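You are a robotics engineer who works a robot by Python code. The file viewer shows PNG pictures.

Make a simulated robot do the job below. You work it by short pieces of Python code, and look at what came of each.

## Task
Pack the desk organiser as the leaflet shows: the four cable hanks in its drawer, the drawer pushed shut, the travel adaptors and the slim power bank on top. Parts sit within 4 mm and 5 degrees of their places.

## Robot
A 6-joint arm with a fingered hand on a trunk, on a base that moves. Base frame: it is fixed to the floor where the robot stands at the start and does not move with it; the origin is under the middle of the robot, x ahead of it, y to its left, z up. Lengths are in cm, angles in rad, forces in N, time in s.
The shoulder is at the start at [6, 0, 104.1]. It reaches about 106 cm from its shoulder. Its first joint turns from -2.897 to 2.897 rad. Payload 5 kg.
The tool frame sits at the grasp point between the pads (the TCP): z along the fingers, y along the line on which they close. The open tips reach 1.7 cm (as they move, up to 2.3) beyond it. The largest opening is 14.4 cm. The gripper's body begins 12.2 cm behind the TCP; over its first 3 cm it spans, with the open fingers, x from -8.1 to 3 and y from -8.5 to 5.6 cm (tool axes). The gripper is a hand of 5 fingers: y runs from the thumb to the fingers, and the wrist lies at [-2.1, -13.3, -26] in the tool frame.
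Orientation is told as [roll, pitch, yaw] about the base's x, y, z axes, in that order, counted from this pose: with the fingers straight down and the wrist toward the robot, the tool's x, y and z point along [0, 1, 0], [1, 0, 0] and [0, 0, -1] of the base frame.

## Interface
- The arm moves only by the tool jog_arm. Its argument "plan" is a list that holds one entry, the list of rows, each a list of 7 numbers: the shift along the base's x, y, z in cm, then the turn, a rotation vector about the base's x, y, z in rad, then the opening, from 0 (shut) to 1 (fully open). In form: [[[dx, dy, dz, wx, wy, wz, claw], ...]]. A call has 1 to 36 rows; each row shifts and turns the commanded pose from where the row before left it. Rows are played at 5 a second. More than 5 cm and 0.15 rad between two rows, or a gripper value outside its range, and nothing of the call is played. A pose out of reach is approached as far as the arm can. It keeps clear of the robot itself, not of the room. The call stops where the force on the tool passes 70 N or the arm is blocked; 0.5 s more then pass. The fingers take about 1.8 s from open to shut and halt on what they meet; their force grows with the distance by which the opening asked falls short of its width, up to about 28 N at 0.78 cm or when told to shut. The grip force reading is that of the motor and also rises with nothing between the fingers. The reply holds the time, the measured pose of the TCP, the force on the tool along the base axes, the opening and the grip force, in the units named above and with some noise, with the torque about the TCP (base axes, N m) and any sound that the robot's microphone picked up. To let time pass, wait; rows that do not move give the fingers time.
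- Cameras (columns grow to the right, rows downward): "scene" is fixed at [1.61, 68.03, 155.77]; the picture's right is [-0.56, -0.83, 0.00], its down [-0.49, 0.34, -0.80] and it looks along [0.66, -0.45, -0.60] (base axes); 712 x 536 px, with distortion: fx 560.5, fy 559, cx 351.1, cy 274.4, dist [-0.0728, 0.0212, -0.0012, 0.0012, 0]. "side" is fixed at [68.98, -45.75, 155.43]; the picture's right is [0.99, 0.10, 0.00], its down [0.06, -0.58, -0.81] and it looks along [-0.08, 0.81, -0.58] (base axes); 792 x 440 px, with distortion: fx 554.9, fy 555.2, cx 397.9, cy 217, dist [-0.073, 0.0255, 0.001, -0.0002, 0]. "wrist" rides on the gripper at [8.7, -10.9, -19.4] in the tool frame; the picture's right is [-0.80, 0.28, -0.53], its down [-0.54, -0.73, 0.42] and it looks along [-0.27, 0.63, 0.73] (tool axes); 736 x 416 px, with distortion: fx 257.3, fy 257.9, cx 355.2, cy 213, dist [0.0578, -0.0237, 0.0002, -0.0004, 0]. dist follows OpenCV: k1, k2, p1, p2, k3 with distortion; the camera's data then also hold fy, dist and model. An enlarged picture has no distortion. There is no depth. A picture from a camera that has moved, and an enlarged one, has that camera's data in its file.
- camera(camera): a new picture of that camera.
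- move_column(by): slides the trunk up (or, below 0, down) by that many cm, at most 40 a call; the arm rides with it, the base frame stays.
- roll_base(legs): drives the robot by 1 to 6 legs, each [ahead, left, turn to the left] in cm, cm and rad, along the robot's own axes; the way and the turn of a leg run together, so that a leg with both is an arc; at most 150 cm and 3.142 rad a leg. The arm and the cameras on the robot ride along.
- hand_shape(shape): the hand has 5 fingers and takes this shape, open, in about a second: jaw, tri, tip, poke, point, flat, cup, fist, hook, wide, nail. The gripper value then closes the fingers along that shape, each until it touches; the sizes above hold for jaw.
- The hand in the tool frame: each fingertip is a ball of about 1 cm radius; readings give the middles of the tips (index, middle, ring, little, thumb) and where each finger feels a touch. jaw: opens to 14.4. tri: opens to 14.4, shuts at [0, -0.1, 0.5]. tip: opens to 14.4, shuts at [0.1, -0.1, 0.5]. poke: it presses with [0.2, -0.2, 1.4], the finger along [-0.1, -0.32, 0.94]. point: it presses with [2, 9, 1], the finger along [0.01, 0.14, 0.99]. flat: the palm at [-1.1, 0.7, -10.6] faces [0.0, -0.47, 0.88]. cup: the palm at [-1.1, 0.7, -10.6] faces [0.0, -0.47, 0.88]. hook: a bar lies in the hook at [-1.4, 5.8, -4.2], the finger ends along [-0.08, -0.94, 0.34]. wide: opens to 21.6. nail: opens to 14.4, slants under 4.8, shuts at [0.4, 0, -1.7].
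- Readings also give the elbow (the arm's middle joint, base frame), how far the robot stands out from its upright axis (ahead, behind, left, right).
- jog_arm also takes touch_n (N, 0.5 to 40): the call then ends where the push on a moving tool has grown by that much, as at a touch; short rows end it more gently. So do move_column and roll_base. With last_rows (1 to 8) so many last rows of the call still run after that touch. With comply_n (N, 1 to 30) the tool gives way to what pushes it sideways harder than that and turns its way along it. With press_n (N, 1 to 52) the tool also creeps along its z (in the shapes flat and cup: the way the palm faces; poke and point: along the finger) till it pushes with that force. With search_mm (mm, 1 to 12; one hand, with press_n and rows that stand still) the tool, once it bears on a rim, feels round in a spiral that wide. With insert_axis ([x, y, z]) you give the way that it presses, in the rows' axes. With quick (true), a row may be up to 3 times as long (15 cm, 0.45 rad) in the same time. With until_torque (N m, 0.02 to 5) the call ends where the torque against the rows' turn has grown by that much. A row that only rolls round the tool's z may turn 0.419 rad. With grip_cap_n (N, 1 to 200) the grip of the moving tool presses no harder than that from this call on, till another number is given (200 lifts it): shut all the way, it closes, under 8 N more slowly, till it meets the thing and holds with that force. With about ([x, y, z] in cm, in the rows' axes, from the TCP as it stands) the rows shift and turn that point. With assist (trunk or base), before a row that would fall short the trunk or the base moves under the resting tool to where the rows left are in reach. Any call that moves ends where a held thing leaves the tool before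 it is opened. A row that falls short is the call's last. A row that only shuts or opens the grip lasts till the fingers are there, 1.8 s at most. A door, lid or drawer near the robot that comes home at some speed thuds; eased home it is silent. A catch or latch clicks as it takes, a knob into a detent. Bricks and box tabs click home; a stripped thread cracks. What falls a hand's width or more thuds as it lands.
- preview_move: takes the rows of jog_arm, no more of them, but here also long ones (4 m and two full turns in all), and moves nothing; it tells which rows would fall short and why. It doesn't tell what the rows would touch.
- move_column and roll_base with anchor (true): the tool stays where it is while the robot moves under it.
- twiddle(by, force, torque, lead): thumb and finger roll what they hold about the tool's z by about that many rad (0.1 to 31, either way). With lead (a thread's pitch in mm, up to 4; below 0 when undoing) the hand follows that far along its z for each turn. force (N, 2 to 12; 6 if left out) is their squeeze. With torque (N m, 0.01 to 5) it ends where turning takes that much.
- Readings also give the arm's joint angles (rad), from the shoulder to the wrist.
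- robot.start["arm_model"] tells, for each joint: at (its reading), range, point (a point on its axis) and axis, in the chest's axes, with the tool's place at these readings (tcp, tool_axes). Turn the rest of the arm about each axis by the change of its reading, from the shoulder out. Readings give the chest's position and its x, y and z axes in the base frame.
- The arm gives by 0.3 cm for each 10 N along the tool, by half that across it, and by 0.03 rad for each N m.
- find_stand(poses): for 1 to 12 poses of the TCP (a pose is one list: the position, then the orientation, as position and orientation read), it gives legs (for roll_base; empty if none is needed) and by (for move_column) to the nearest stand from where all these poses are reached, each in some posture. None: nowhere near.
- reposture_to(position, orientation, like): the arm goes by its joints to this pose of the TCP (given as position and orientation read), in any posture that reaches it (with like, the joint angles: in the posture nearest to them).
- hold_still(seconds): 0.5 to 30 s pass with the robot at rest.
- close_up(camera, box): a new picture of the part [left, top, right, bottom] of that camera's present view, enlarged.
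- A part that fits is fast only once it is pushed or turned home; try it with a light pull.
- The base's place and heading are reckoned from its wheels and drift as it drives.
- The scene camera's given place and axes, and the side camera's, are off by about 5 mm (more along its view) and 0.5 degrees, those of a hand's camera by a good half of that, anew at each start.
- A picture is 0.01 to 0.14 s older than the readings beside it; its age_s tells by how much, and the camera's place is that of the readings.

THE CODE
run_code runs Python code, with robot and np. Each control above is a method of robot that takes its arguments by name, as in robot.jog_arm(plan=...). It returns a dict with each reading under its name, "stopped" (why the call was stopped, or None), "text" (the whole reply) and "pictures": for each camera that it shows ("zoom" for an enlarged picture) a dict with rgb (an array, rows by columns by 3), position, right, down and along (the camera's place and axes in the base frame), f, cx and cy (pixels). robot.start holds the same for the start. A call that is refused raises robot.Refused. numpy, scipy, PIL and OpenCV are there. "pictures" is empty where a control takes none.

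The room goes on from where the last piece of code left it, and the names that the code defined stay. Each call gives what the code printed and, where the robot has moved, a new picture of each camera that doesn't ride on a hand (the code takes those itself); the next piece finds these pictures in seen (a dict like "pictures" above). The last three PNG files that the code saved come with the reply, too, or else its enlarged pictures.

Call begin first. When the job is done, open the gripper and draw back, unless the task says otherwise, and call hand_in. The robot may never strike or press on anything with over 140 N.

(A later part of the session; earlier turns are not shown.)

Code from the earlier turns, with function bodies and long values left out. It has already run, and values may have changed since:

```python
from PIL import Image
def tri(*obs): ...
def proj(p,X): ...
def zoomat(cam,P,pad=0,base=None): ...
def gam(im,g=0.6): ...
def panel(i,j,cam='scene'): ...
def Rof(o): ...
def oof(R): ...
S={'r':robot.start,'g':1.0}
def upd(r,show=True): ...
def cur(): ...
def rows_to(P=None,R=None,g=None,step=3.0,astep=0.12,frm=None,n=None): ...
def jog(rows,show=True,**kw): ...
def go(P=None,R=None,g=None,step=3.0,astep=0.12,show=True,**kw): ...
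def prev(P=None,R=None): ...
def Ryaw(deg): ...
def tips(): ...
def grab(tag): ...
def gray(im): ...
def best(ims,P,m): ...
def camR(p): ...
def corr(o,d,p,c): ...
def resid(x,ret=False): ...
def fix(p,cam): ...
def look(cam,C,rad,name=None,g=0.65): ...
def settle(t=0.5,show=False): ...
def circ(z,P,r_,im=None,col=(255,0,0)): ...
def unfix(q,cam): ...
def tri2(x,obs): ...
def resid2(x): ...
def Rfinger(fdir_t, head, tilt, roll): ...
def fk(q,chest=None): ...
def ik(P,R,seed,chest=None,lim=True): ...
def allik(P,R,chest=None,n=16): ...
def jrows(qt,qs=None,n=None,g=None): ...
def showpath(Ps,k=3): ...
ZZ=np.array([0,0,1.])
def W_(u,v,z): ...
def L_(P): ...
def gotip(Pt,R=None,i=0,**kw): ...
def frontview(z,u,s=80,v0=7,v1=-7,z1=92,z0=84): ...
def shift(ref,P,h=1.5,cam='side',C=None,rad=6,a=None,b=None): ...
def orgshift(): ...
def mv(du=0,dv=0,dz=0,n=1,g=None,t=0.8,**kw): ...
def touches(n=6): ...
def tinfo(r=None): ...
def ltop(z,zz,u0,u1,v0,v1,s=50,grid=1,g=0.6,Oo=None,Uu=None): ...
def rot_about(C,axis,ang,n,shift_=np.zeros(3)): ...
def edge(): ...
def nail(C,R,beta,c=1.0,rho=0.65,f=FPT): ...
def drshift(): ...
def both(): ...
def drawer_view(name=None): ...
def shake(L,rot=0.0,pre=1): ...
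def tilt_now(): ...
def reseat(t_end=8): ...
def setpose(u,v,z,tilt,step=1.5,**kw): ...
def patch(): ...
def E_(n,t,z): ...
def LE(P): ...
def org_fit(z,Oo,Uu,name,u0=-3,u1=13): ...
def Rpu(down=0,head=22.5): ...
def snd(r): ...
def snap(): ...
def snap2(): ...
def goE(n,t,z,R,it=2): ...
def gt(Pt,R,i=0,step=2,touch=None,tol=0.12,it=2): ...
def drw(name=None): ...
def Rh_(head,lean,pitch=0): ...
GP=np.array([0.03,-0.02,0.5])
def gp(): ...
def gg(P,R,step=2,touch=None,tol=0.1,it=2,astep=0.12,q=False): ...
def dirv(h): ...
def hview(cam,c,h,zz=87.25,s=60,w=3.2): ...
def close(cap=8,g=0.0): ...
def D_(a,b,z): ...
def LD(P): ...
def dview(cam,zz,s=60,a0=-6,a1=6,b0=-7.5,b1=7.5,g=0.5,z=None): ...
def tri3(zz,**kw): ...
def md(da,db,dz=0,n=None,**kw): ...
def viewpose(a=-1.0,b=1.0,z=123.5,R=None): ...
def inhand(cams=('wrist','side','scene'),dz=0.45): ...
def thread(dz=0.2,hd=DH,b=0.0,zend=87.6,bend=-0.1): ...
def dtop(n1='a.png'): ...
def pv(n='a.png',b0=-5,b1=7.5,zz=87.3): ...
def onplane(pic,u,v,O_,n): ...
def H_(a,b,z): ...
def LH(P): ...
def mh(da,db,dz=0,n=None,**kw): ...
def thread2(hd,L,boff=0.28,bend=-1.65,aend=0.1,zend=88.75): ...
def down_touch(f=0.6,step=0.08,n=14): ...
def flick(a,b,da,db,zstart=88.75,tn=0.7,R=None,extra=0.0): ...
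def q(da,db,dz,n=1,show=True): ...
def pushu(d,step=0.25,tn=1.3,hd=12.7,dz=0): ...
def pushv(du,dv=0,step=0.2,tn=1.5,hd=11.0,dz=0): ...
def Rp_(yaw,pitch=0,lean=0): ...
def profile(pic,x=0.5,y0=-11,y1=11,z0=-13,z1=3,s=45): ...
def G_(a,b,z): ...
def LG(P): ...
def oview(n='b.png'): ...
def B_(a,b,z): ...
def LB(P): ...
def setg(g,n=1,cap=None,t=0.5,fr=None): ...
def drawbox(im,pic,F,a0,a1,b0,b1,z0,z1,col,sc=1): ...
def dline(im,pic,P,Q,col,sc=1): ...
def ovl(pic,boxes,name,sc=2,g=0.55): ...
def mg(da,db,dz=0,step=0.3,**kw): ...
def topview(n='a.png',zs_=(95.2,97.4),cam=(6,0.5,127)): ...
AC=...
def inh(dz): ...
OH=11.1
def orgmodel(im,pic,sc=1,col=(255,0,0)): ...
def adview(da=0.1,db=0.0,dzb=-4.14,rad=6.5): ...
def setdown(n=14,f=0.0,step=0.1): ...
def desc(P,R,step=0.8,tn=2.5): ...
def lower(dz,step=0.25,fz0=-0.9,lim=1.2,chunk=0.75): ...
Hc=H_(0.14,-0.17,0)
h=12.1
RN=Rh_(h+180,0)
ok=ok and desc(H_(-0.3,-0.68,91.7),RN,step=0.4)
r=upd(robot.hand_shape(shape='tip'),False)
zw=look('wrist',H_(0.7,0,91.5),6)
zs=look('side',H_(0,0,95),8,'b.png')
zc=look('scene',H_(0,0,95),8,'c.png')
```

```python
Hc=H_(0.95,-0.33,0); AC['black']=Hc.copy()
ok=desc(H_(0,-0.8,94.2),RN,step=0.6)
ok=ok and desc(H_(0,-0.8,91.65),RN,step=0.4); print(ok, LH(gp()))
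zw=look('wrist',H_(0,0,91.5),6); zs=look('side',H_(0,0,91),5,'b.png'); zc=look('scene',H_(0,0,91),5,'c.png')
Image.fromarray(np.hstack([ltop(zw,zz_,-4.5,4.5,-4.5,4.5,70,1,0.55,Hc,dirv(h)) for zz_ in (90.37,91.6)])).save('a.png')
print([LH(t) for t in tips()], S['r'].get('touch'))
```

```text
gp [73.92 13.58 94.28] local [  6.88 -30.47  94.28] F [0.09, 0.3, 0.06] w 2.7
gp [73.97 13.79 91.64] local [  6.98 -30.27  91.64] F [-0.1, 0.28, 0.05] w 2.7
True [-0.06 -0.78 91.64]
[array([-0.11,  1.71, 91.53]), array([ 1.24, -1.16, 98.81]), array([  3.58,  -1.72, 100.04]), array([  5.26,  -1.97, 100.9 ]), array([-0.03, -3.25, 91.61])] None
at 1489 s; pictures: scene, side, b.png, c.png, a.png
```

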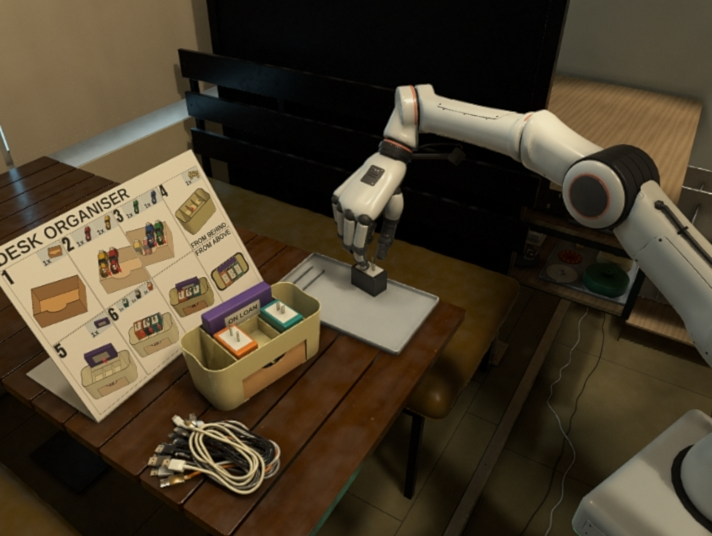

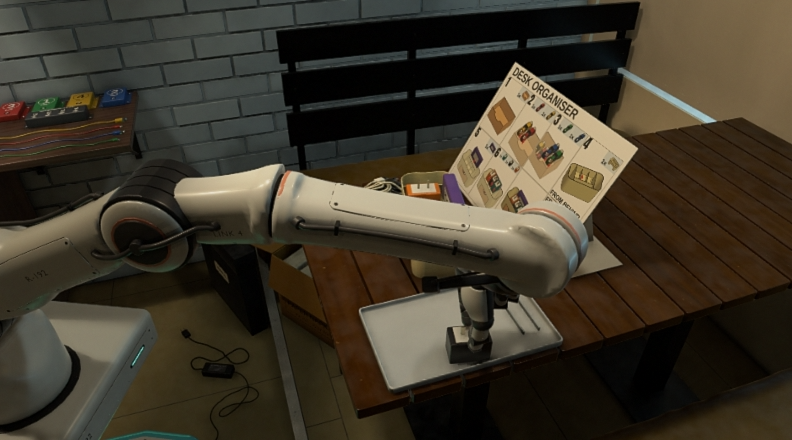

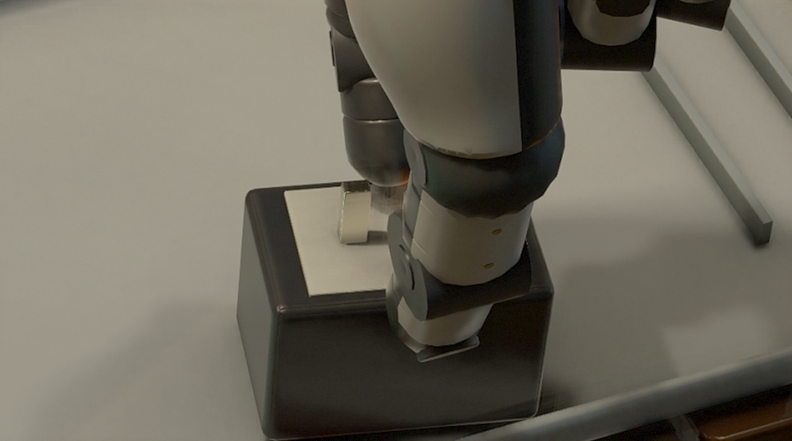

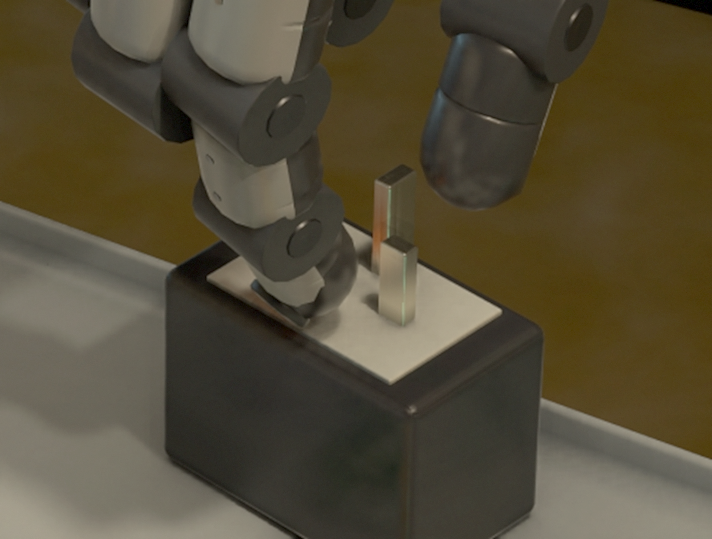

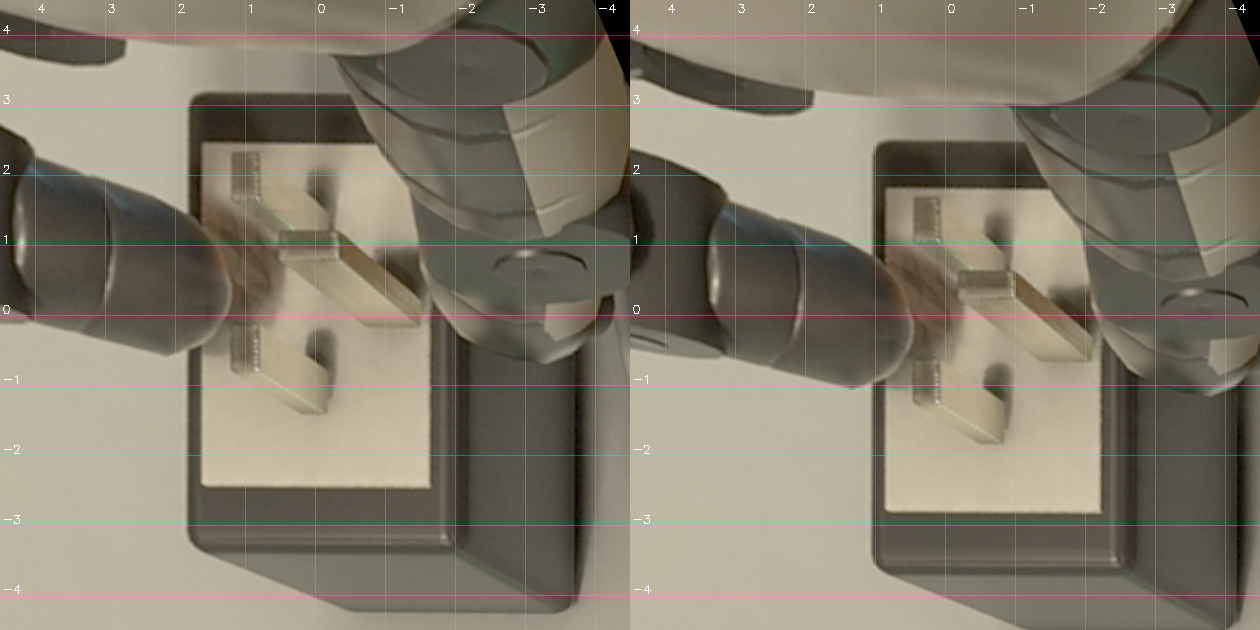

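```python
mh(0.14,0.0,-0.05)
setg(0.14,1,cap=3); setg(0.04,3,cap=3)
setg(0.04,1,cap=5); 
zw=look('wrist',H_(0,0,91.5),6); zs=look('side',H_(0,0,91),5,'b.png'); zc=look('scene',H_(0,0,91),5,'c.png')
Image.fromarray(np.hstack([ltop(zw,zz_,-4.5,4.5,-4.5,4.5,70,1,0.55,Hc,dirv(h)) for zz_ in (90.37,91.6)])).save('a.png')
print(LH(gp()),[LH(t) for t in tips()], S['r'].get('touch'))
```

```text
gp [ 0.16 -0.78 91.56] [-0.13, 0.21, -0.26] None None
g 0.14 w 1.92 gf 0.1 F [-0.47, -0.23, 0.15] T [0.01, -0.04, 0.0] ft [[0.19, 2.05, 0.63], [-1.16, -0.52, -6.86], [0.07, -2.02, 0.34]] touch None
g 0.04 w 1.42 gf 2.7 F [-0.11, 0.12, -0.38] T [0.0, 0.02, 0.0] ft [[0.09, 1.5, 0.52], [-1.23, -0.5, -7.49], [0.07, -1.65, 0.45]] touch [[0.15, 1.07, 0.48], None, None, None, [-0.03, -0.73, 0.35]]
g 0.04 w 1.23 gf 5.1 F [0.19, -0.11, -0.25] T [0.03, -0.02, 0.04] ft [[0.06, 1.38, 0.46], [-1.15, -0.32, -8.0], [-0.02, -1.6, 0.43]] touch [[0.05, 1.07, 0.49], None, None, None, [0.06, -0.62, 0.4]]
[ 0.16 -0.78 91.56] [array([ 0.13,  0.62, 91.59]), array([  1.4 ,  -1.03, 100.05]), array([  3.76,  -1.38, 101.04]), array([  5.46,  -1.6 , 101.83]), array([ 0.21, -2.35, 91.64])] [[0.05, 1.07, 0.49], None, None, None, [0.06, -0.62, 0.4]]
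at 1495 s; pictures: scene, side, b.png, c.png, a.png
```

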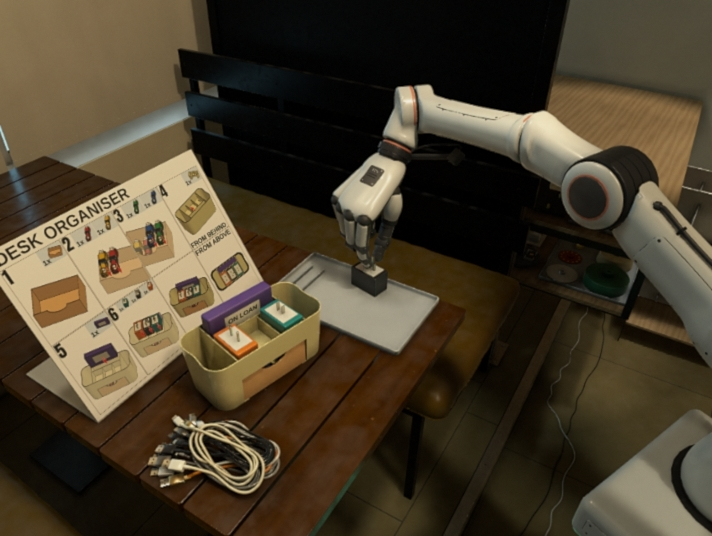

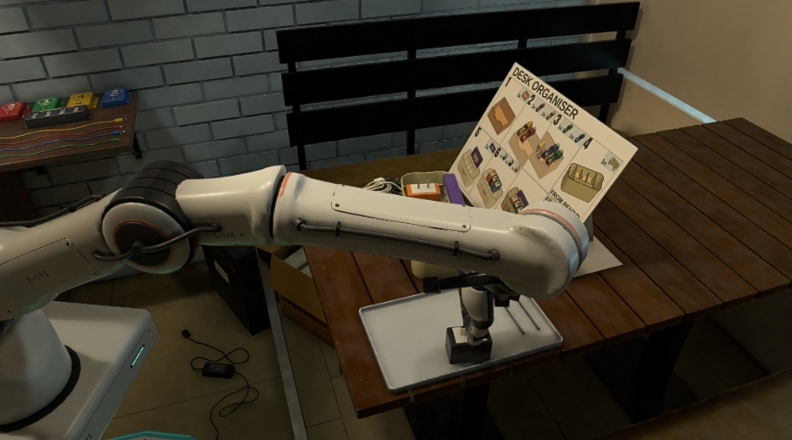

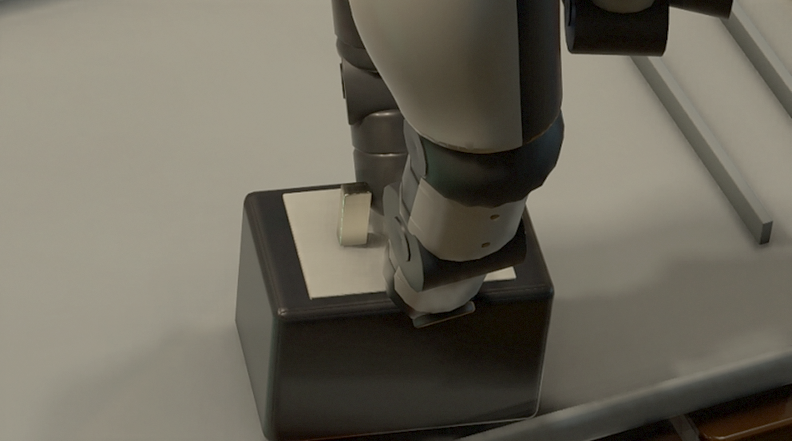

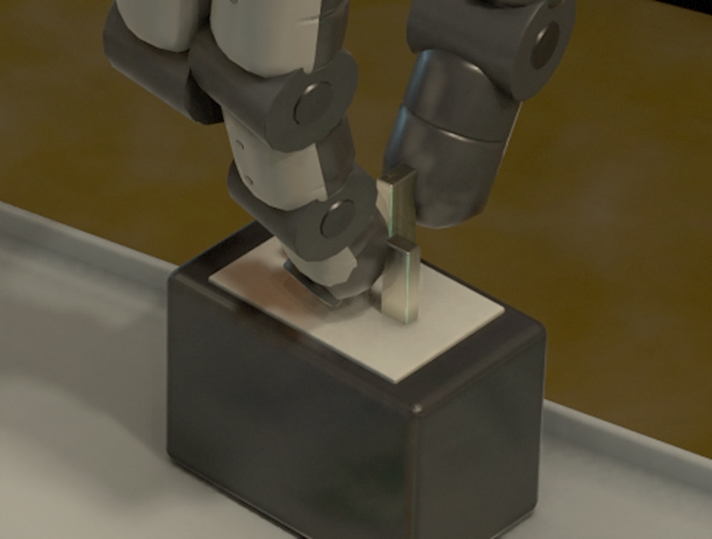

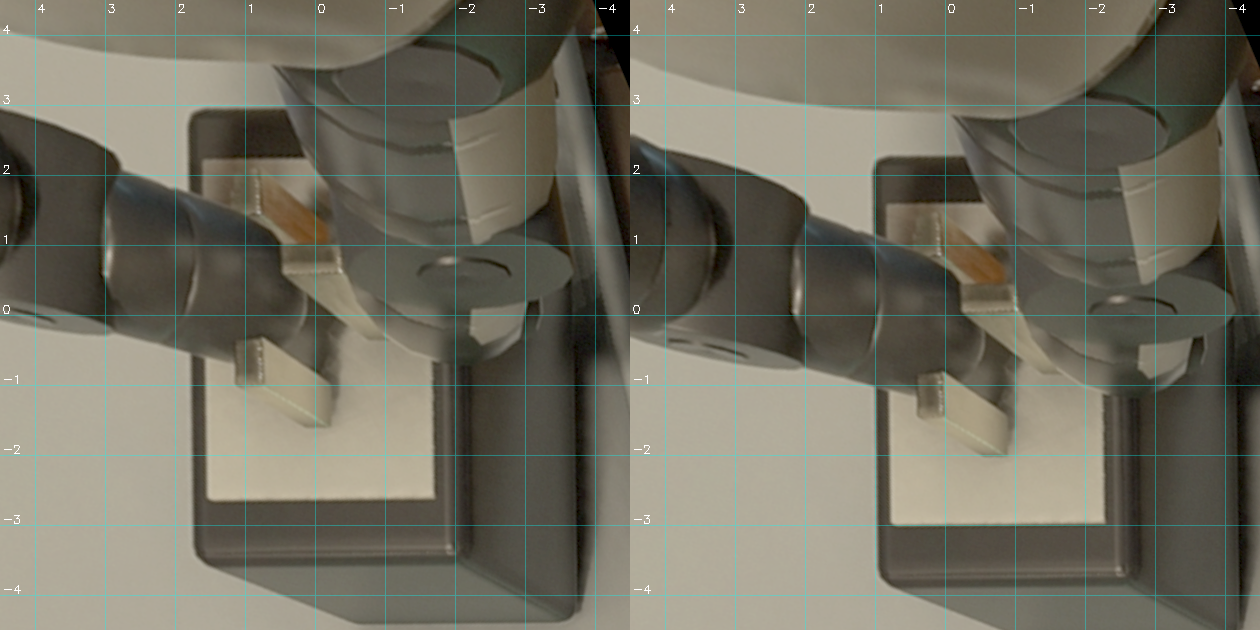

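```python
setg(0.04,1,cap=7)
def wz():
    z=robot.close_up(camera='wrist',box=WB)['pictures']['zoom']; return gam(z['rgb'],0.55)
w=robot.camera(camera='wrist')['pictures']['wrist']; wf=fix(w,'wrist')
u=proj(wf,gp()-1.8*ZZ); print(u)
u=np.array(u).ravel(); WB=[int(u[0]-70),int(u[1]-45),int(u[0]+70),int(u[1]+45)]
i0=wz()
mh(0,0,0.7,n=4); i1=wz(); r=settle(10); print(r['mean force'],r['width'],r['grip_force'],r.get('touch')); i2=wz()
r=settle(15); print(r['mean force'],r['width'],r['grip_force'],r.get('touch')); i3=wz()
Image.fromarray(np.vstack([np.hstack([i0,i1]),np.hstack([i2,i3])])).save('a.png')
zs=look('side',H_(0,0,89.5),5.5,'b.png'); zc=look('scene',H_(0,0,89.5),5.5,'c.png')
```

```text
g 0.04 w 1.25 gf 7.0 F [0.02, 0.08, 0.05] T [0.01, -0.01, -0.02] ft [[0.18, 1.27, 0.46], [-1.13, -0.29, -8.34], [0.04, -1.61, 0.26]] touch [[0.2, 1.12, 0.49], None, None, None, [0.02, -0.57, 0.36]]
[[340.51014309 277.96094221]]
gp [ 0.12 -0.67 92.28] [-0.31, -0.03, -0.79] [[0.06, 1.12, 0.43], None, None, None, [-0.02, -0.6, 0.42]] None
[0.01, -0.04, -0.81] 1.25 7.0 [[0.13, 1.11, 0.5], None, None, None, [-0.01, -0.62, 0.38]]
[-0.05, -0.01, -0.84] 1.25 6.8 [[0.11, 1.09, 0.53], None, None, None, [0.03, -0.62, 0.37]]
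at 1523 s; pictures: scene, side, a.png, b.png, c.png
```

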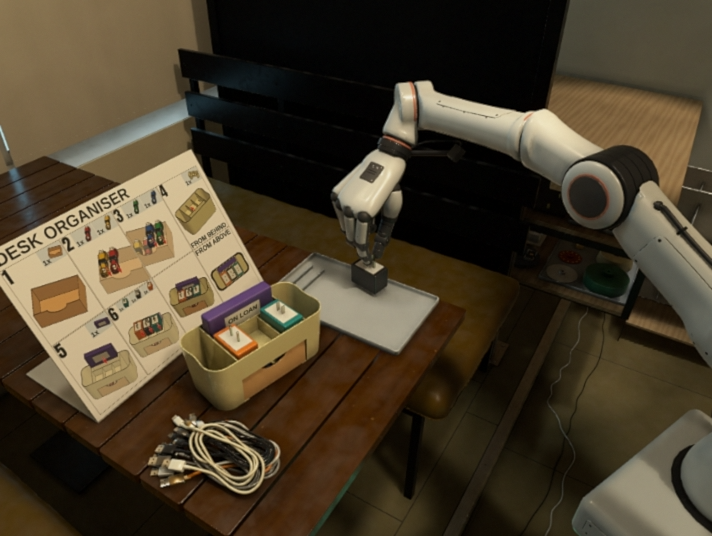

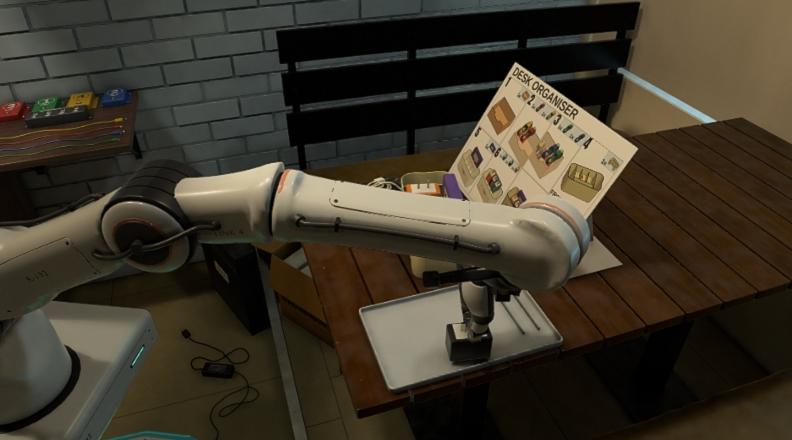

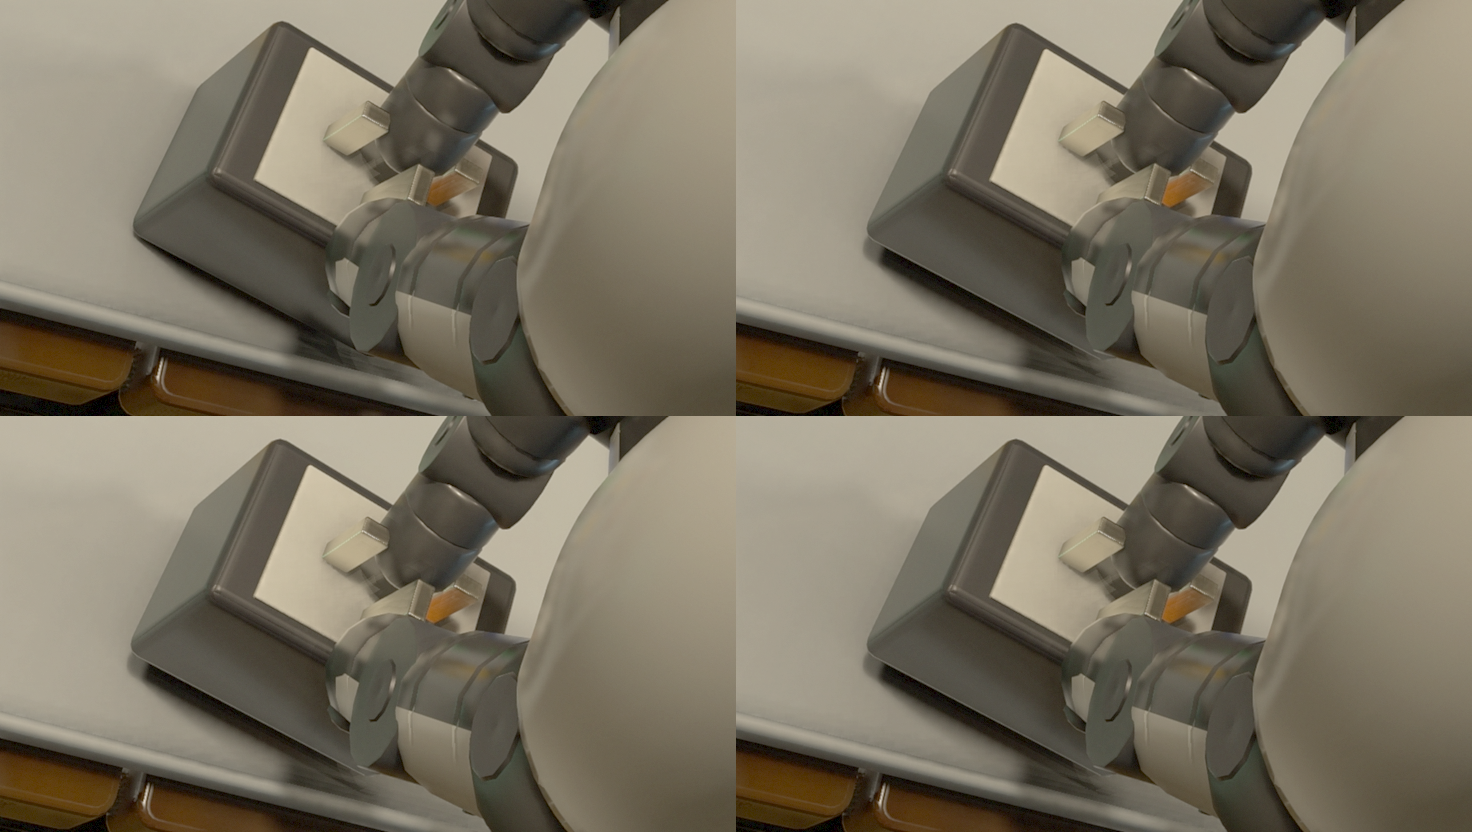

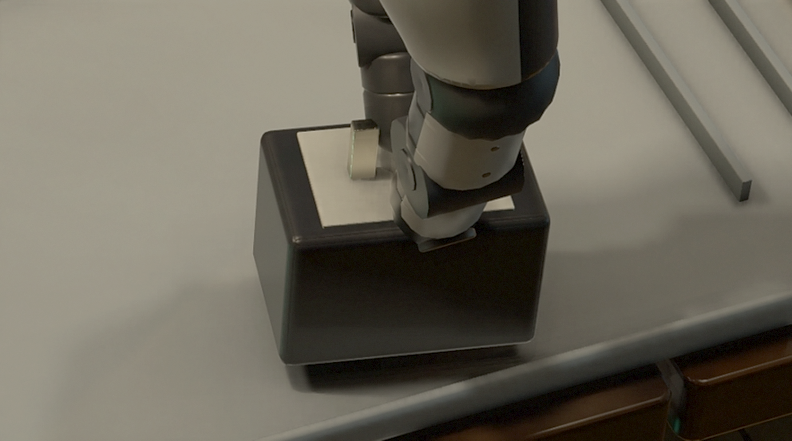

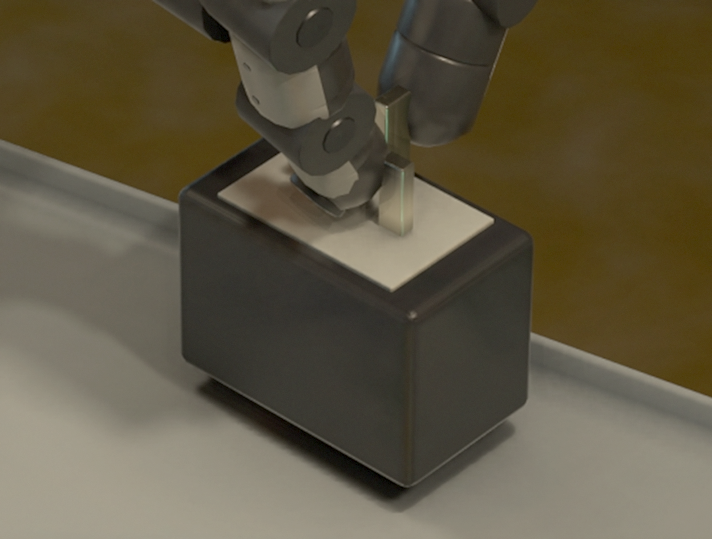

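```python
RC=Rh_(OH+180,0)
P1=H_(-0.5,0,95.0); P2=H_(-4,8,99.0); P3=G_(3.5,-18,105); P4=G_(3.96,-1.0,105)
print(LG(P1),LG(P2),LG(P3))
for P,R_ in ((P1,RN),(P2,RN),(P3,RC),(P4,RC)):
    rows=rows_to(P-R_@GP,R_,None,0.8,0.05)
    t=robot.preview_move(plan=[rows[:36]])['text']
    if 'short' in t.split('\n')[0] and 'would fall' in t: print(t[:300]); break
    r=jog(rows,show=False); snd(r)
    if r['stopped']: print(r['stopped']); break
r=settle(1.0); print(LG(gp()),r['mean force'],r['width'],r['grip_force'])
gg(G_(3.96,-1.0,104.2),RC,step=0.5)
adview(0.0,1.0,-6.1,rad=7.5)
```

```text
[  6.46 -29.61  95.  ] [  2.82 -21.67  99.  ] [  3.5 -18.  105. ]
[  4.02  -1.12 104.99] [-0.01, -0.24, -0.75] 1.25 7.2
gp [ 65.34  42.07 104.27] local [  4.57  -0.81 104.27] F [0.4, 0.0, -0.93] w 1.25
at 1537 s; pictures: scene, side, a.png, b.png, c.png
```

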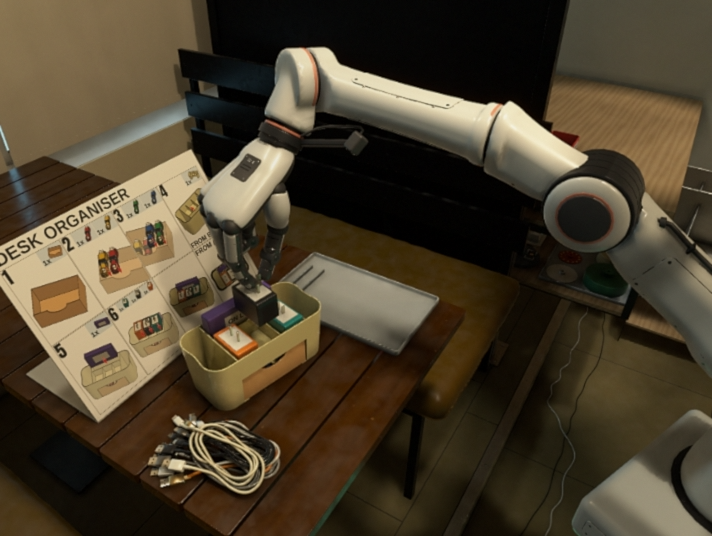

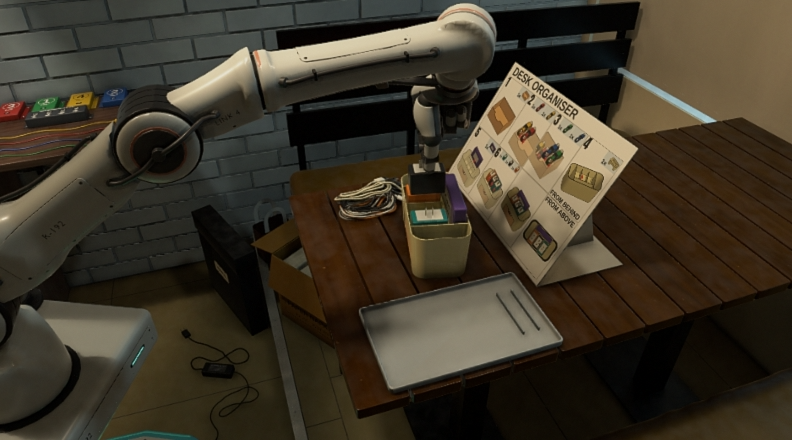

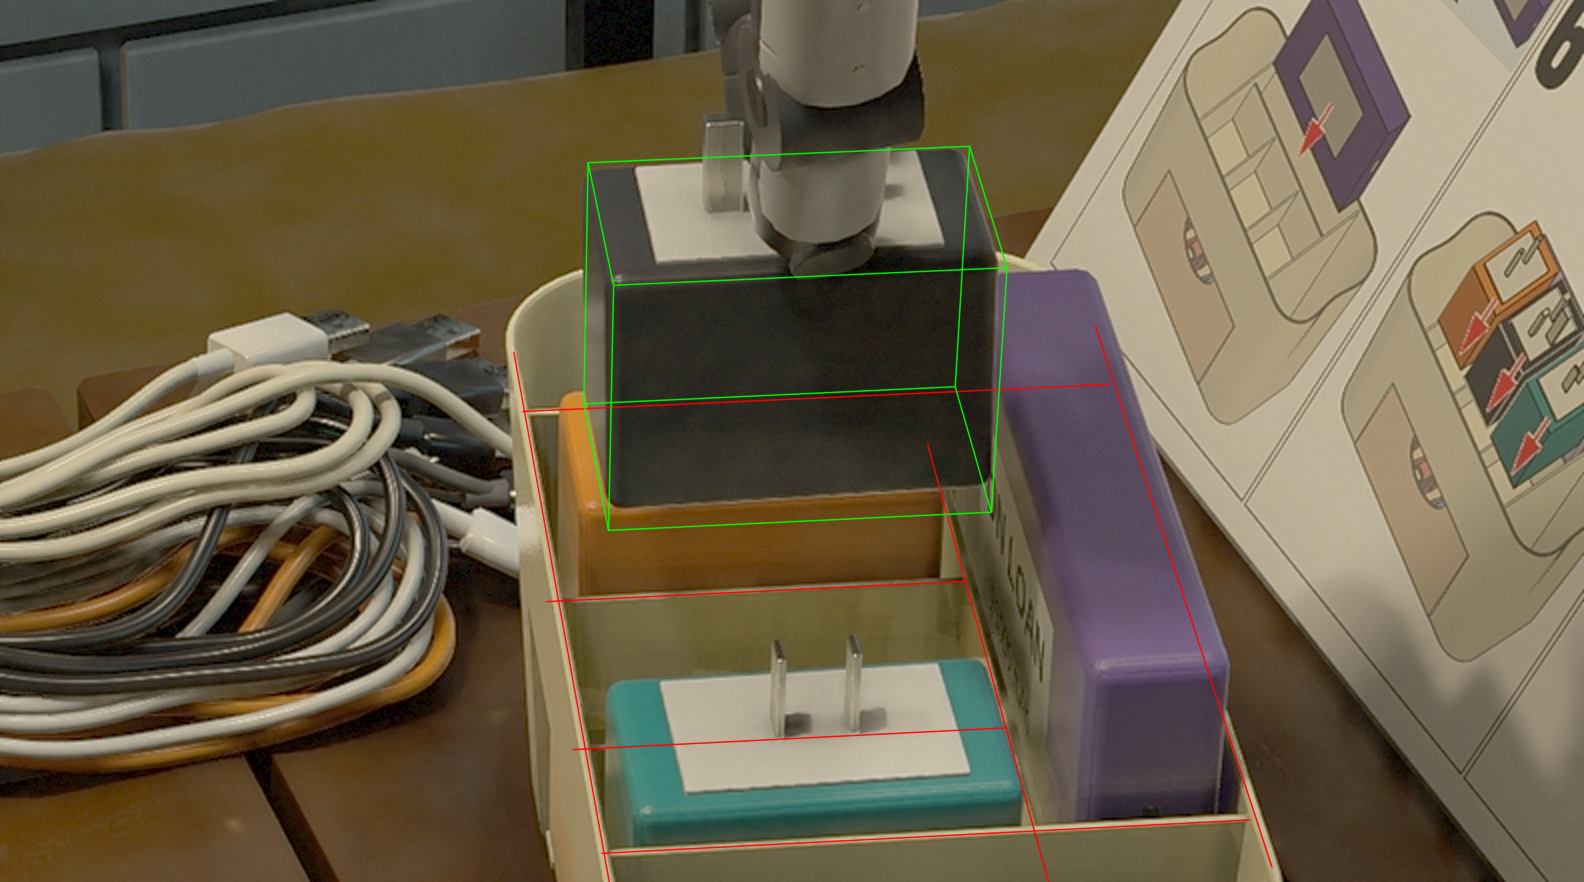

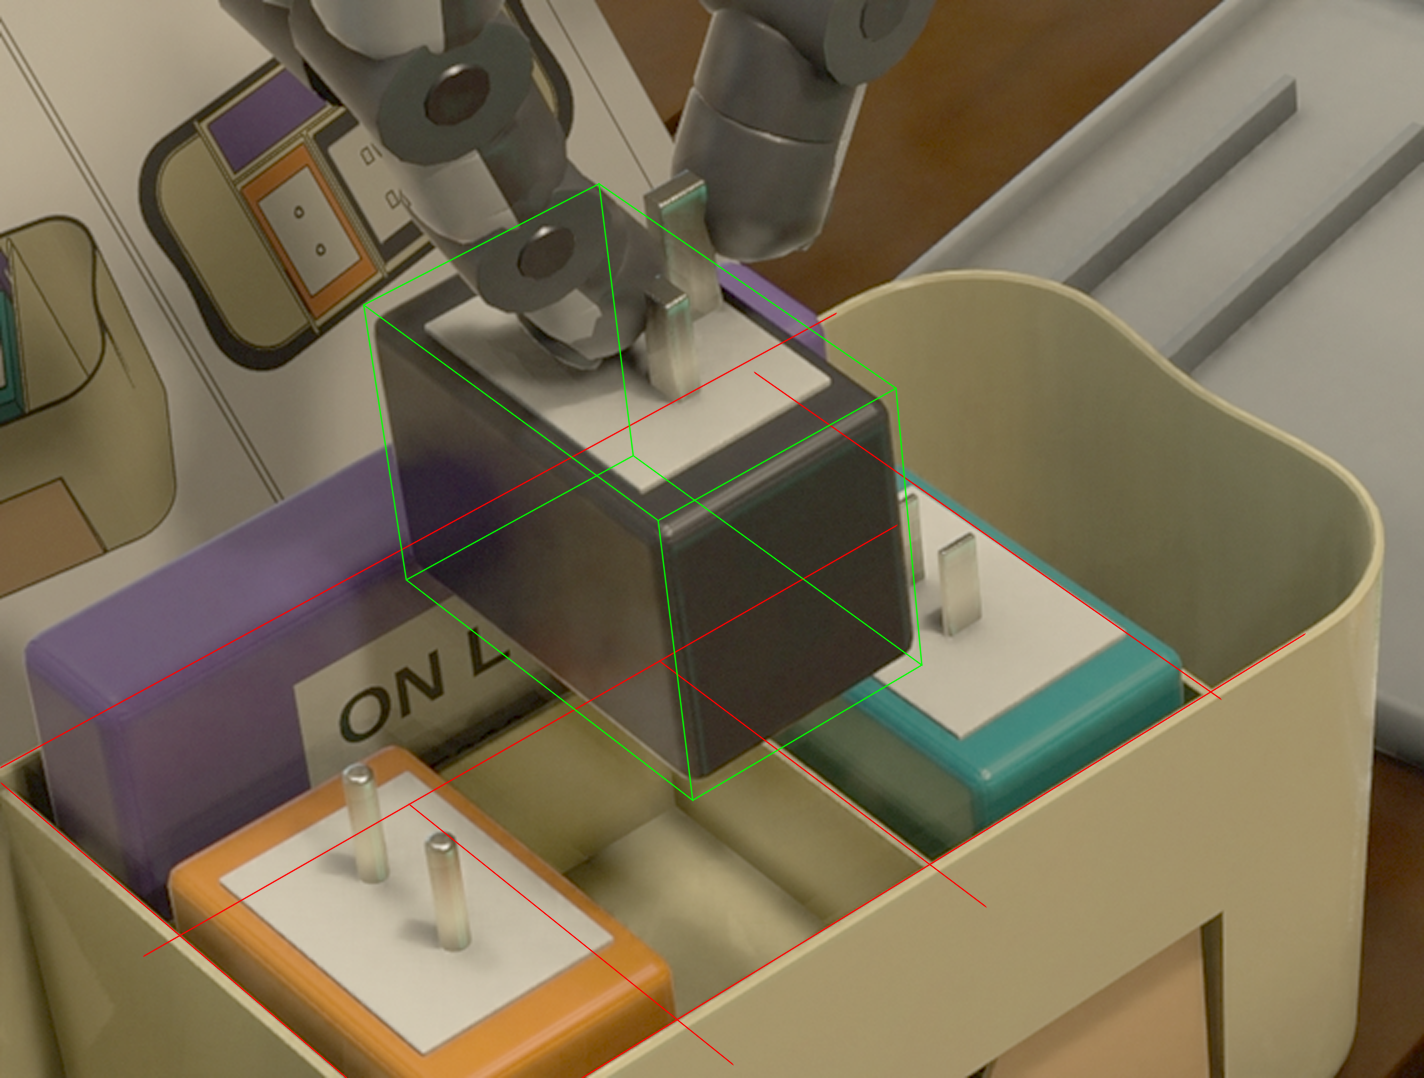

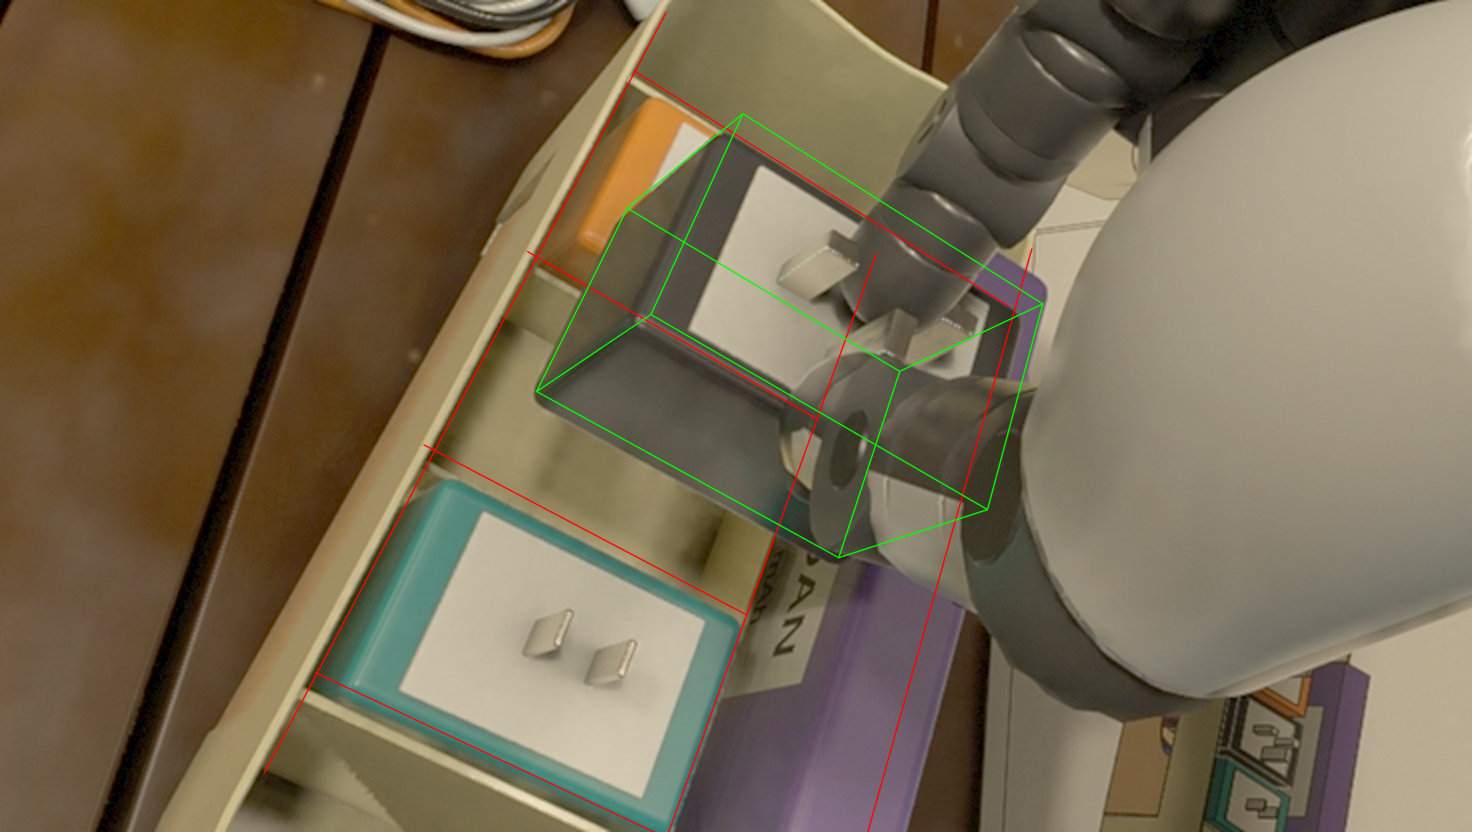

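```python
ok=lower(4.0,fz0=-0.83,lim=1.0,chunk=0.8); print(ok)
adview(0.0,1.0,-6.05)
```

```text
[  3.88  -0.99 103.34] [-0.24 -0.36 -1.01] [0.0, -0.01, -0.06] 
[  3.72  -0.82 102.69] [-0.27 -0.23 -0.66] [0.01, 0.03, 0.01] 
[  3.87  -0.93 101.89] [ 0.03 -0.18 -0.97] [-0.01, -0.01, 0.03] 
[  3.84  -1.05 101.1 ] [-0.14  0.01 -0.82] [-0.01, 0.02, -0.03] 
[  3.55  -0.94 100.2 ] [-0.25  0.2  -0.96] [-0.03, -0.01, 0.02] 
True
at 1547 s; pictures: scene, side, a.png, b.png, c.png
```

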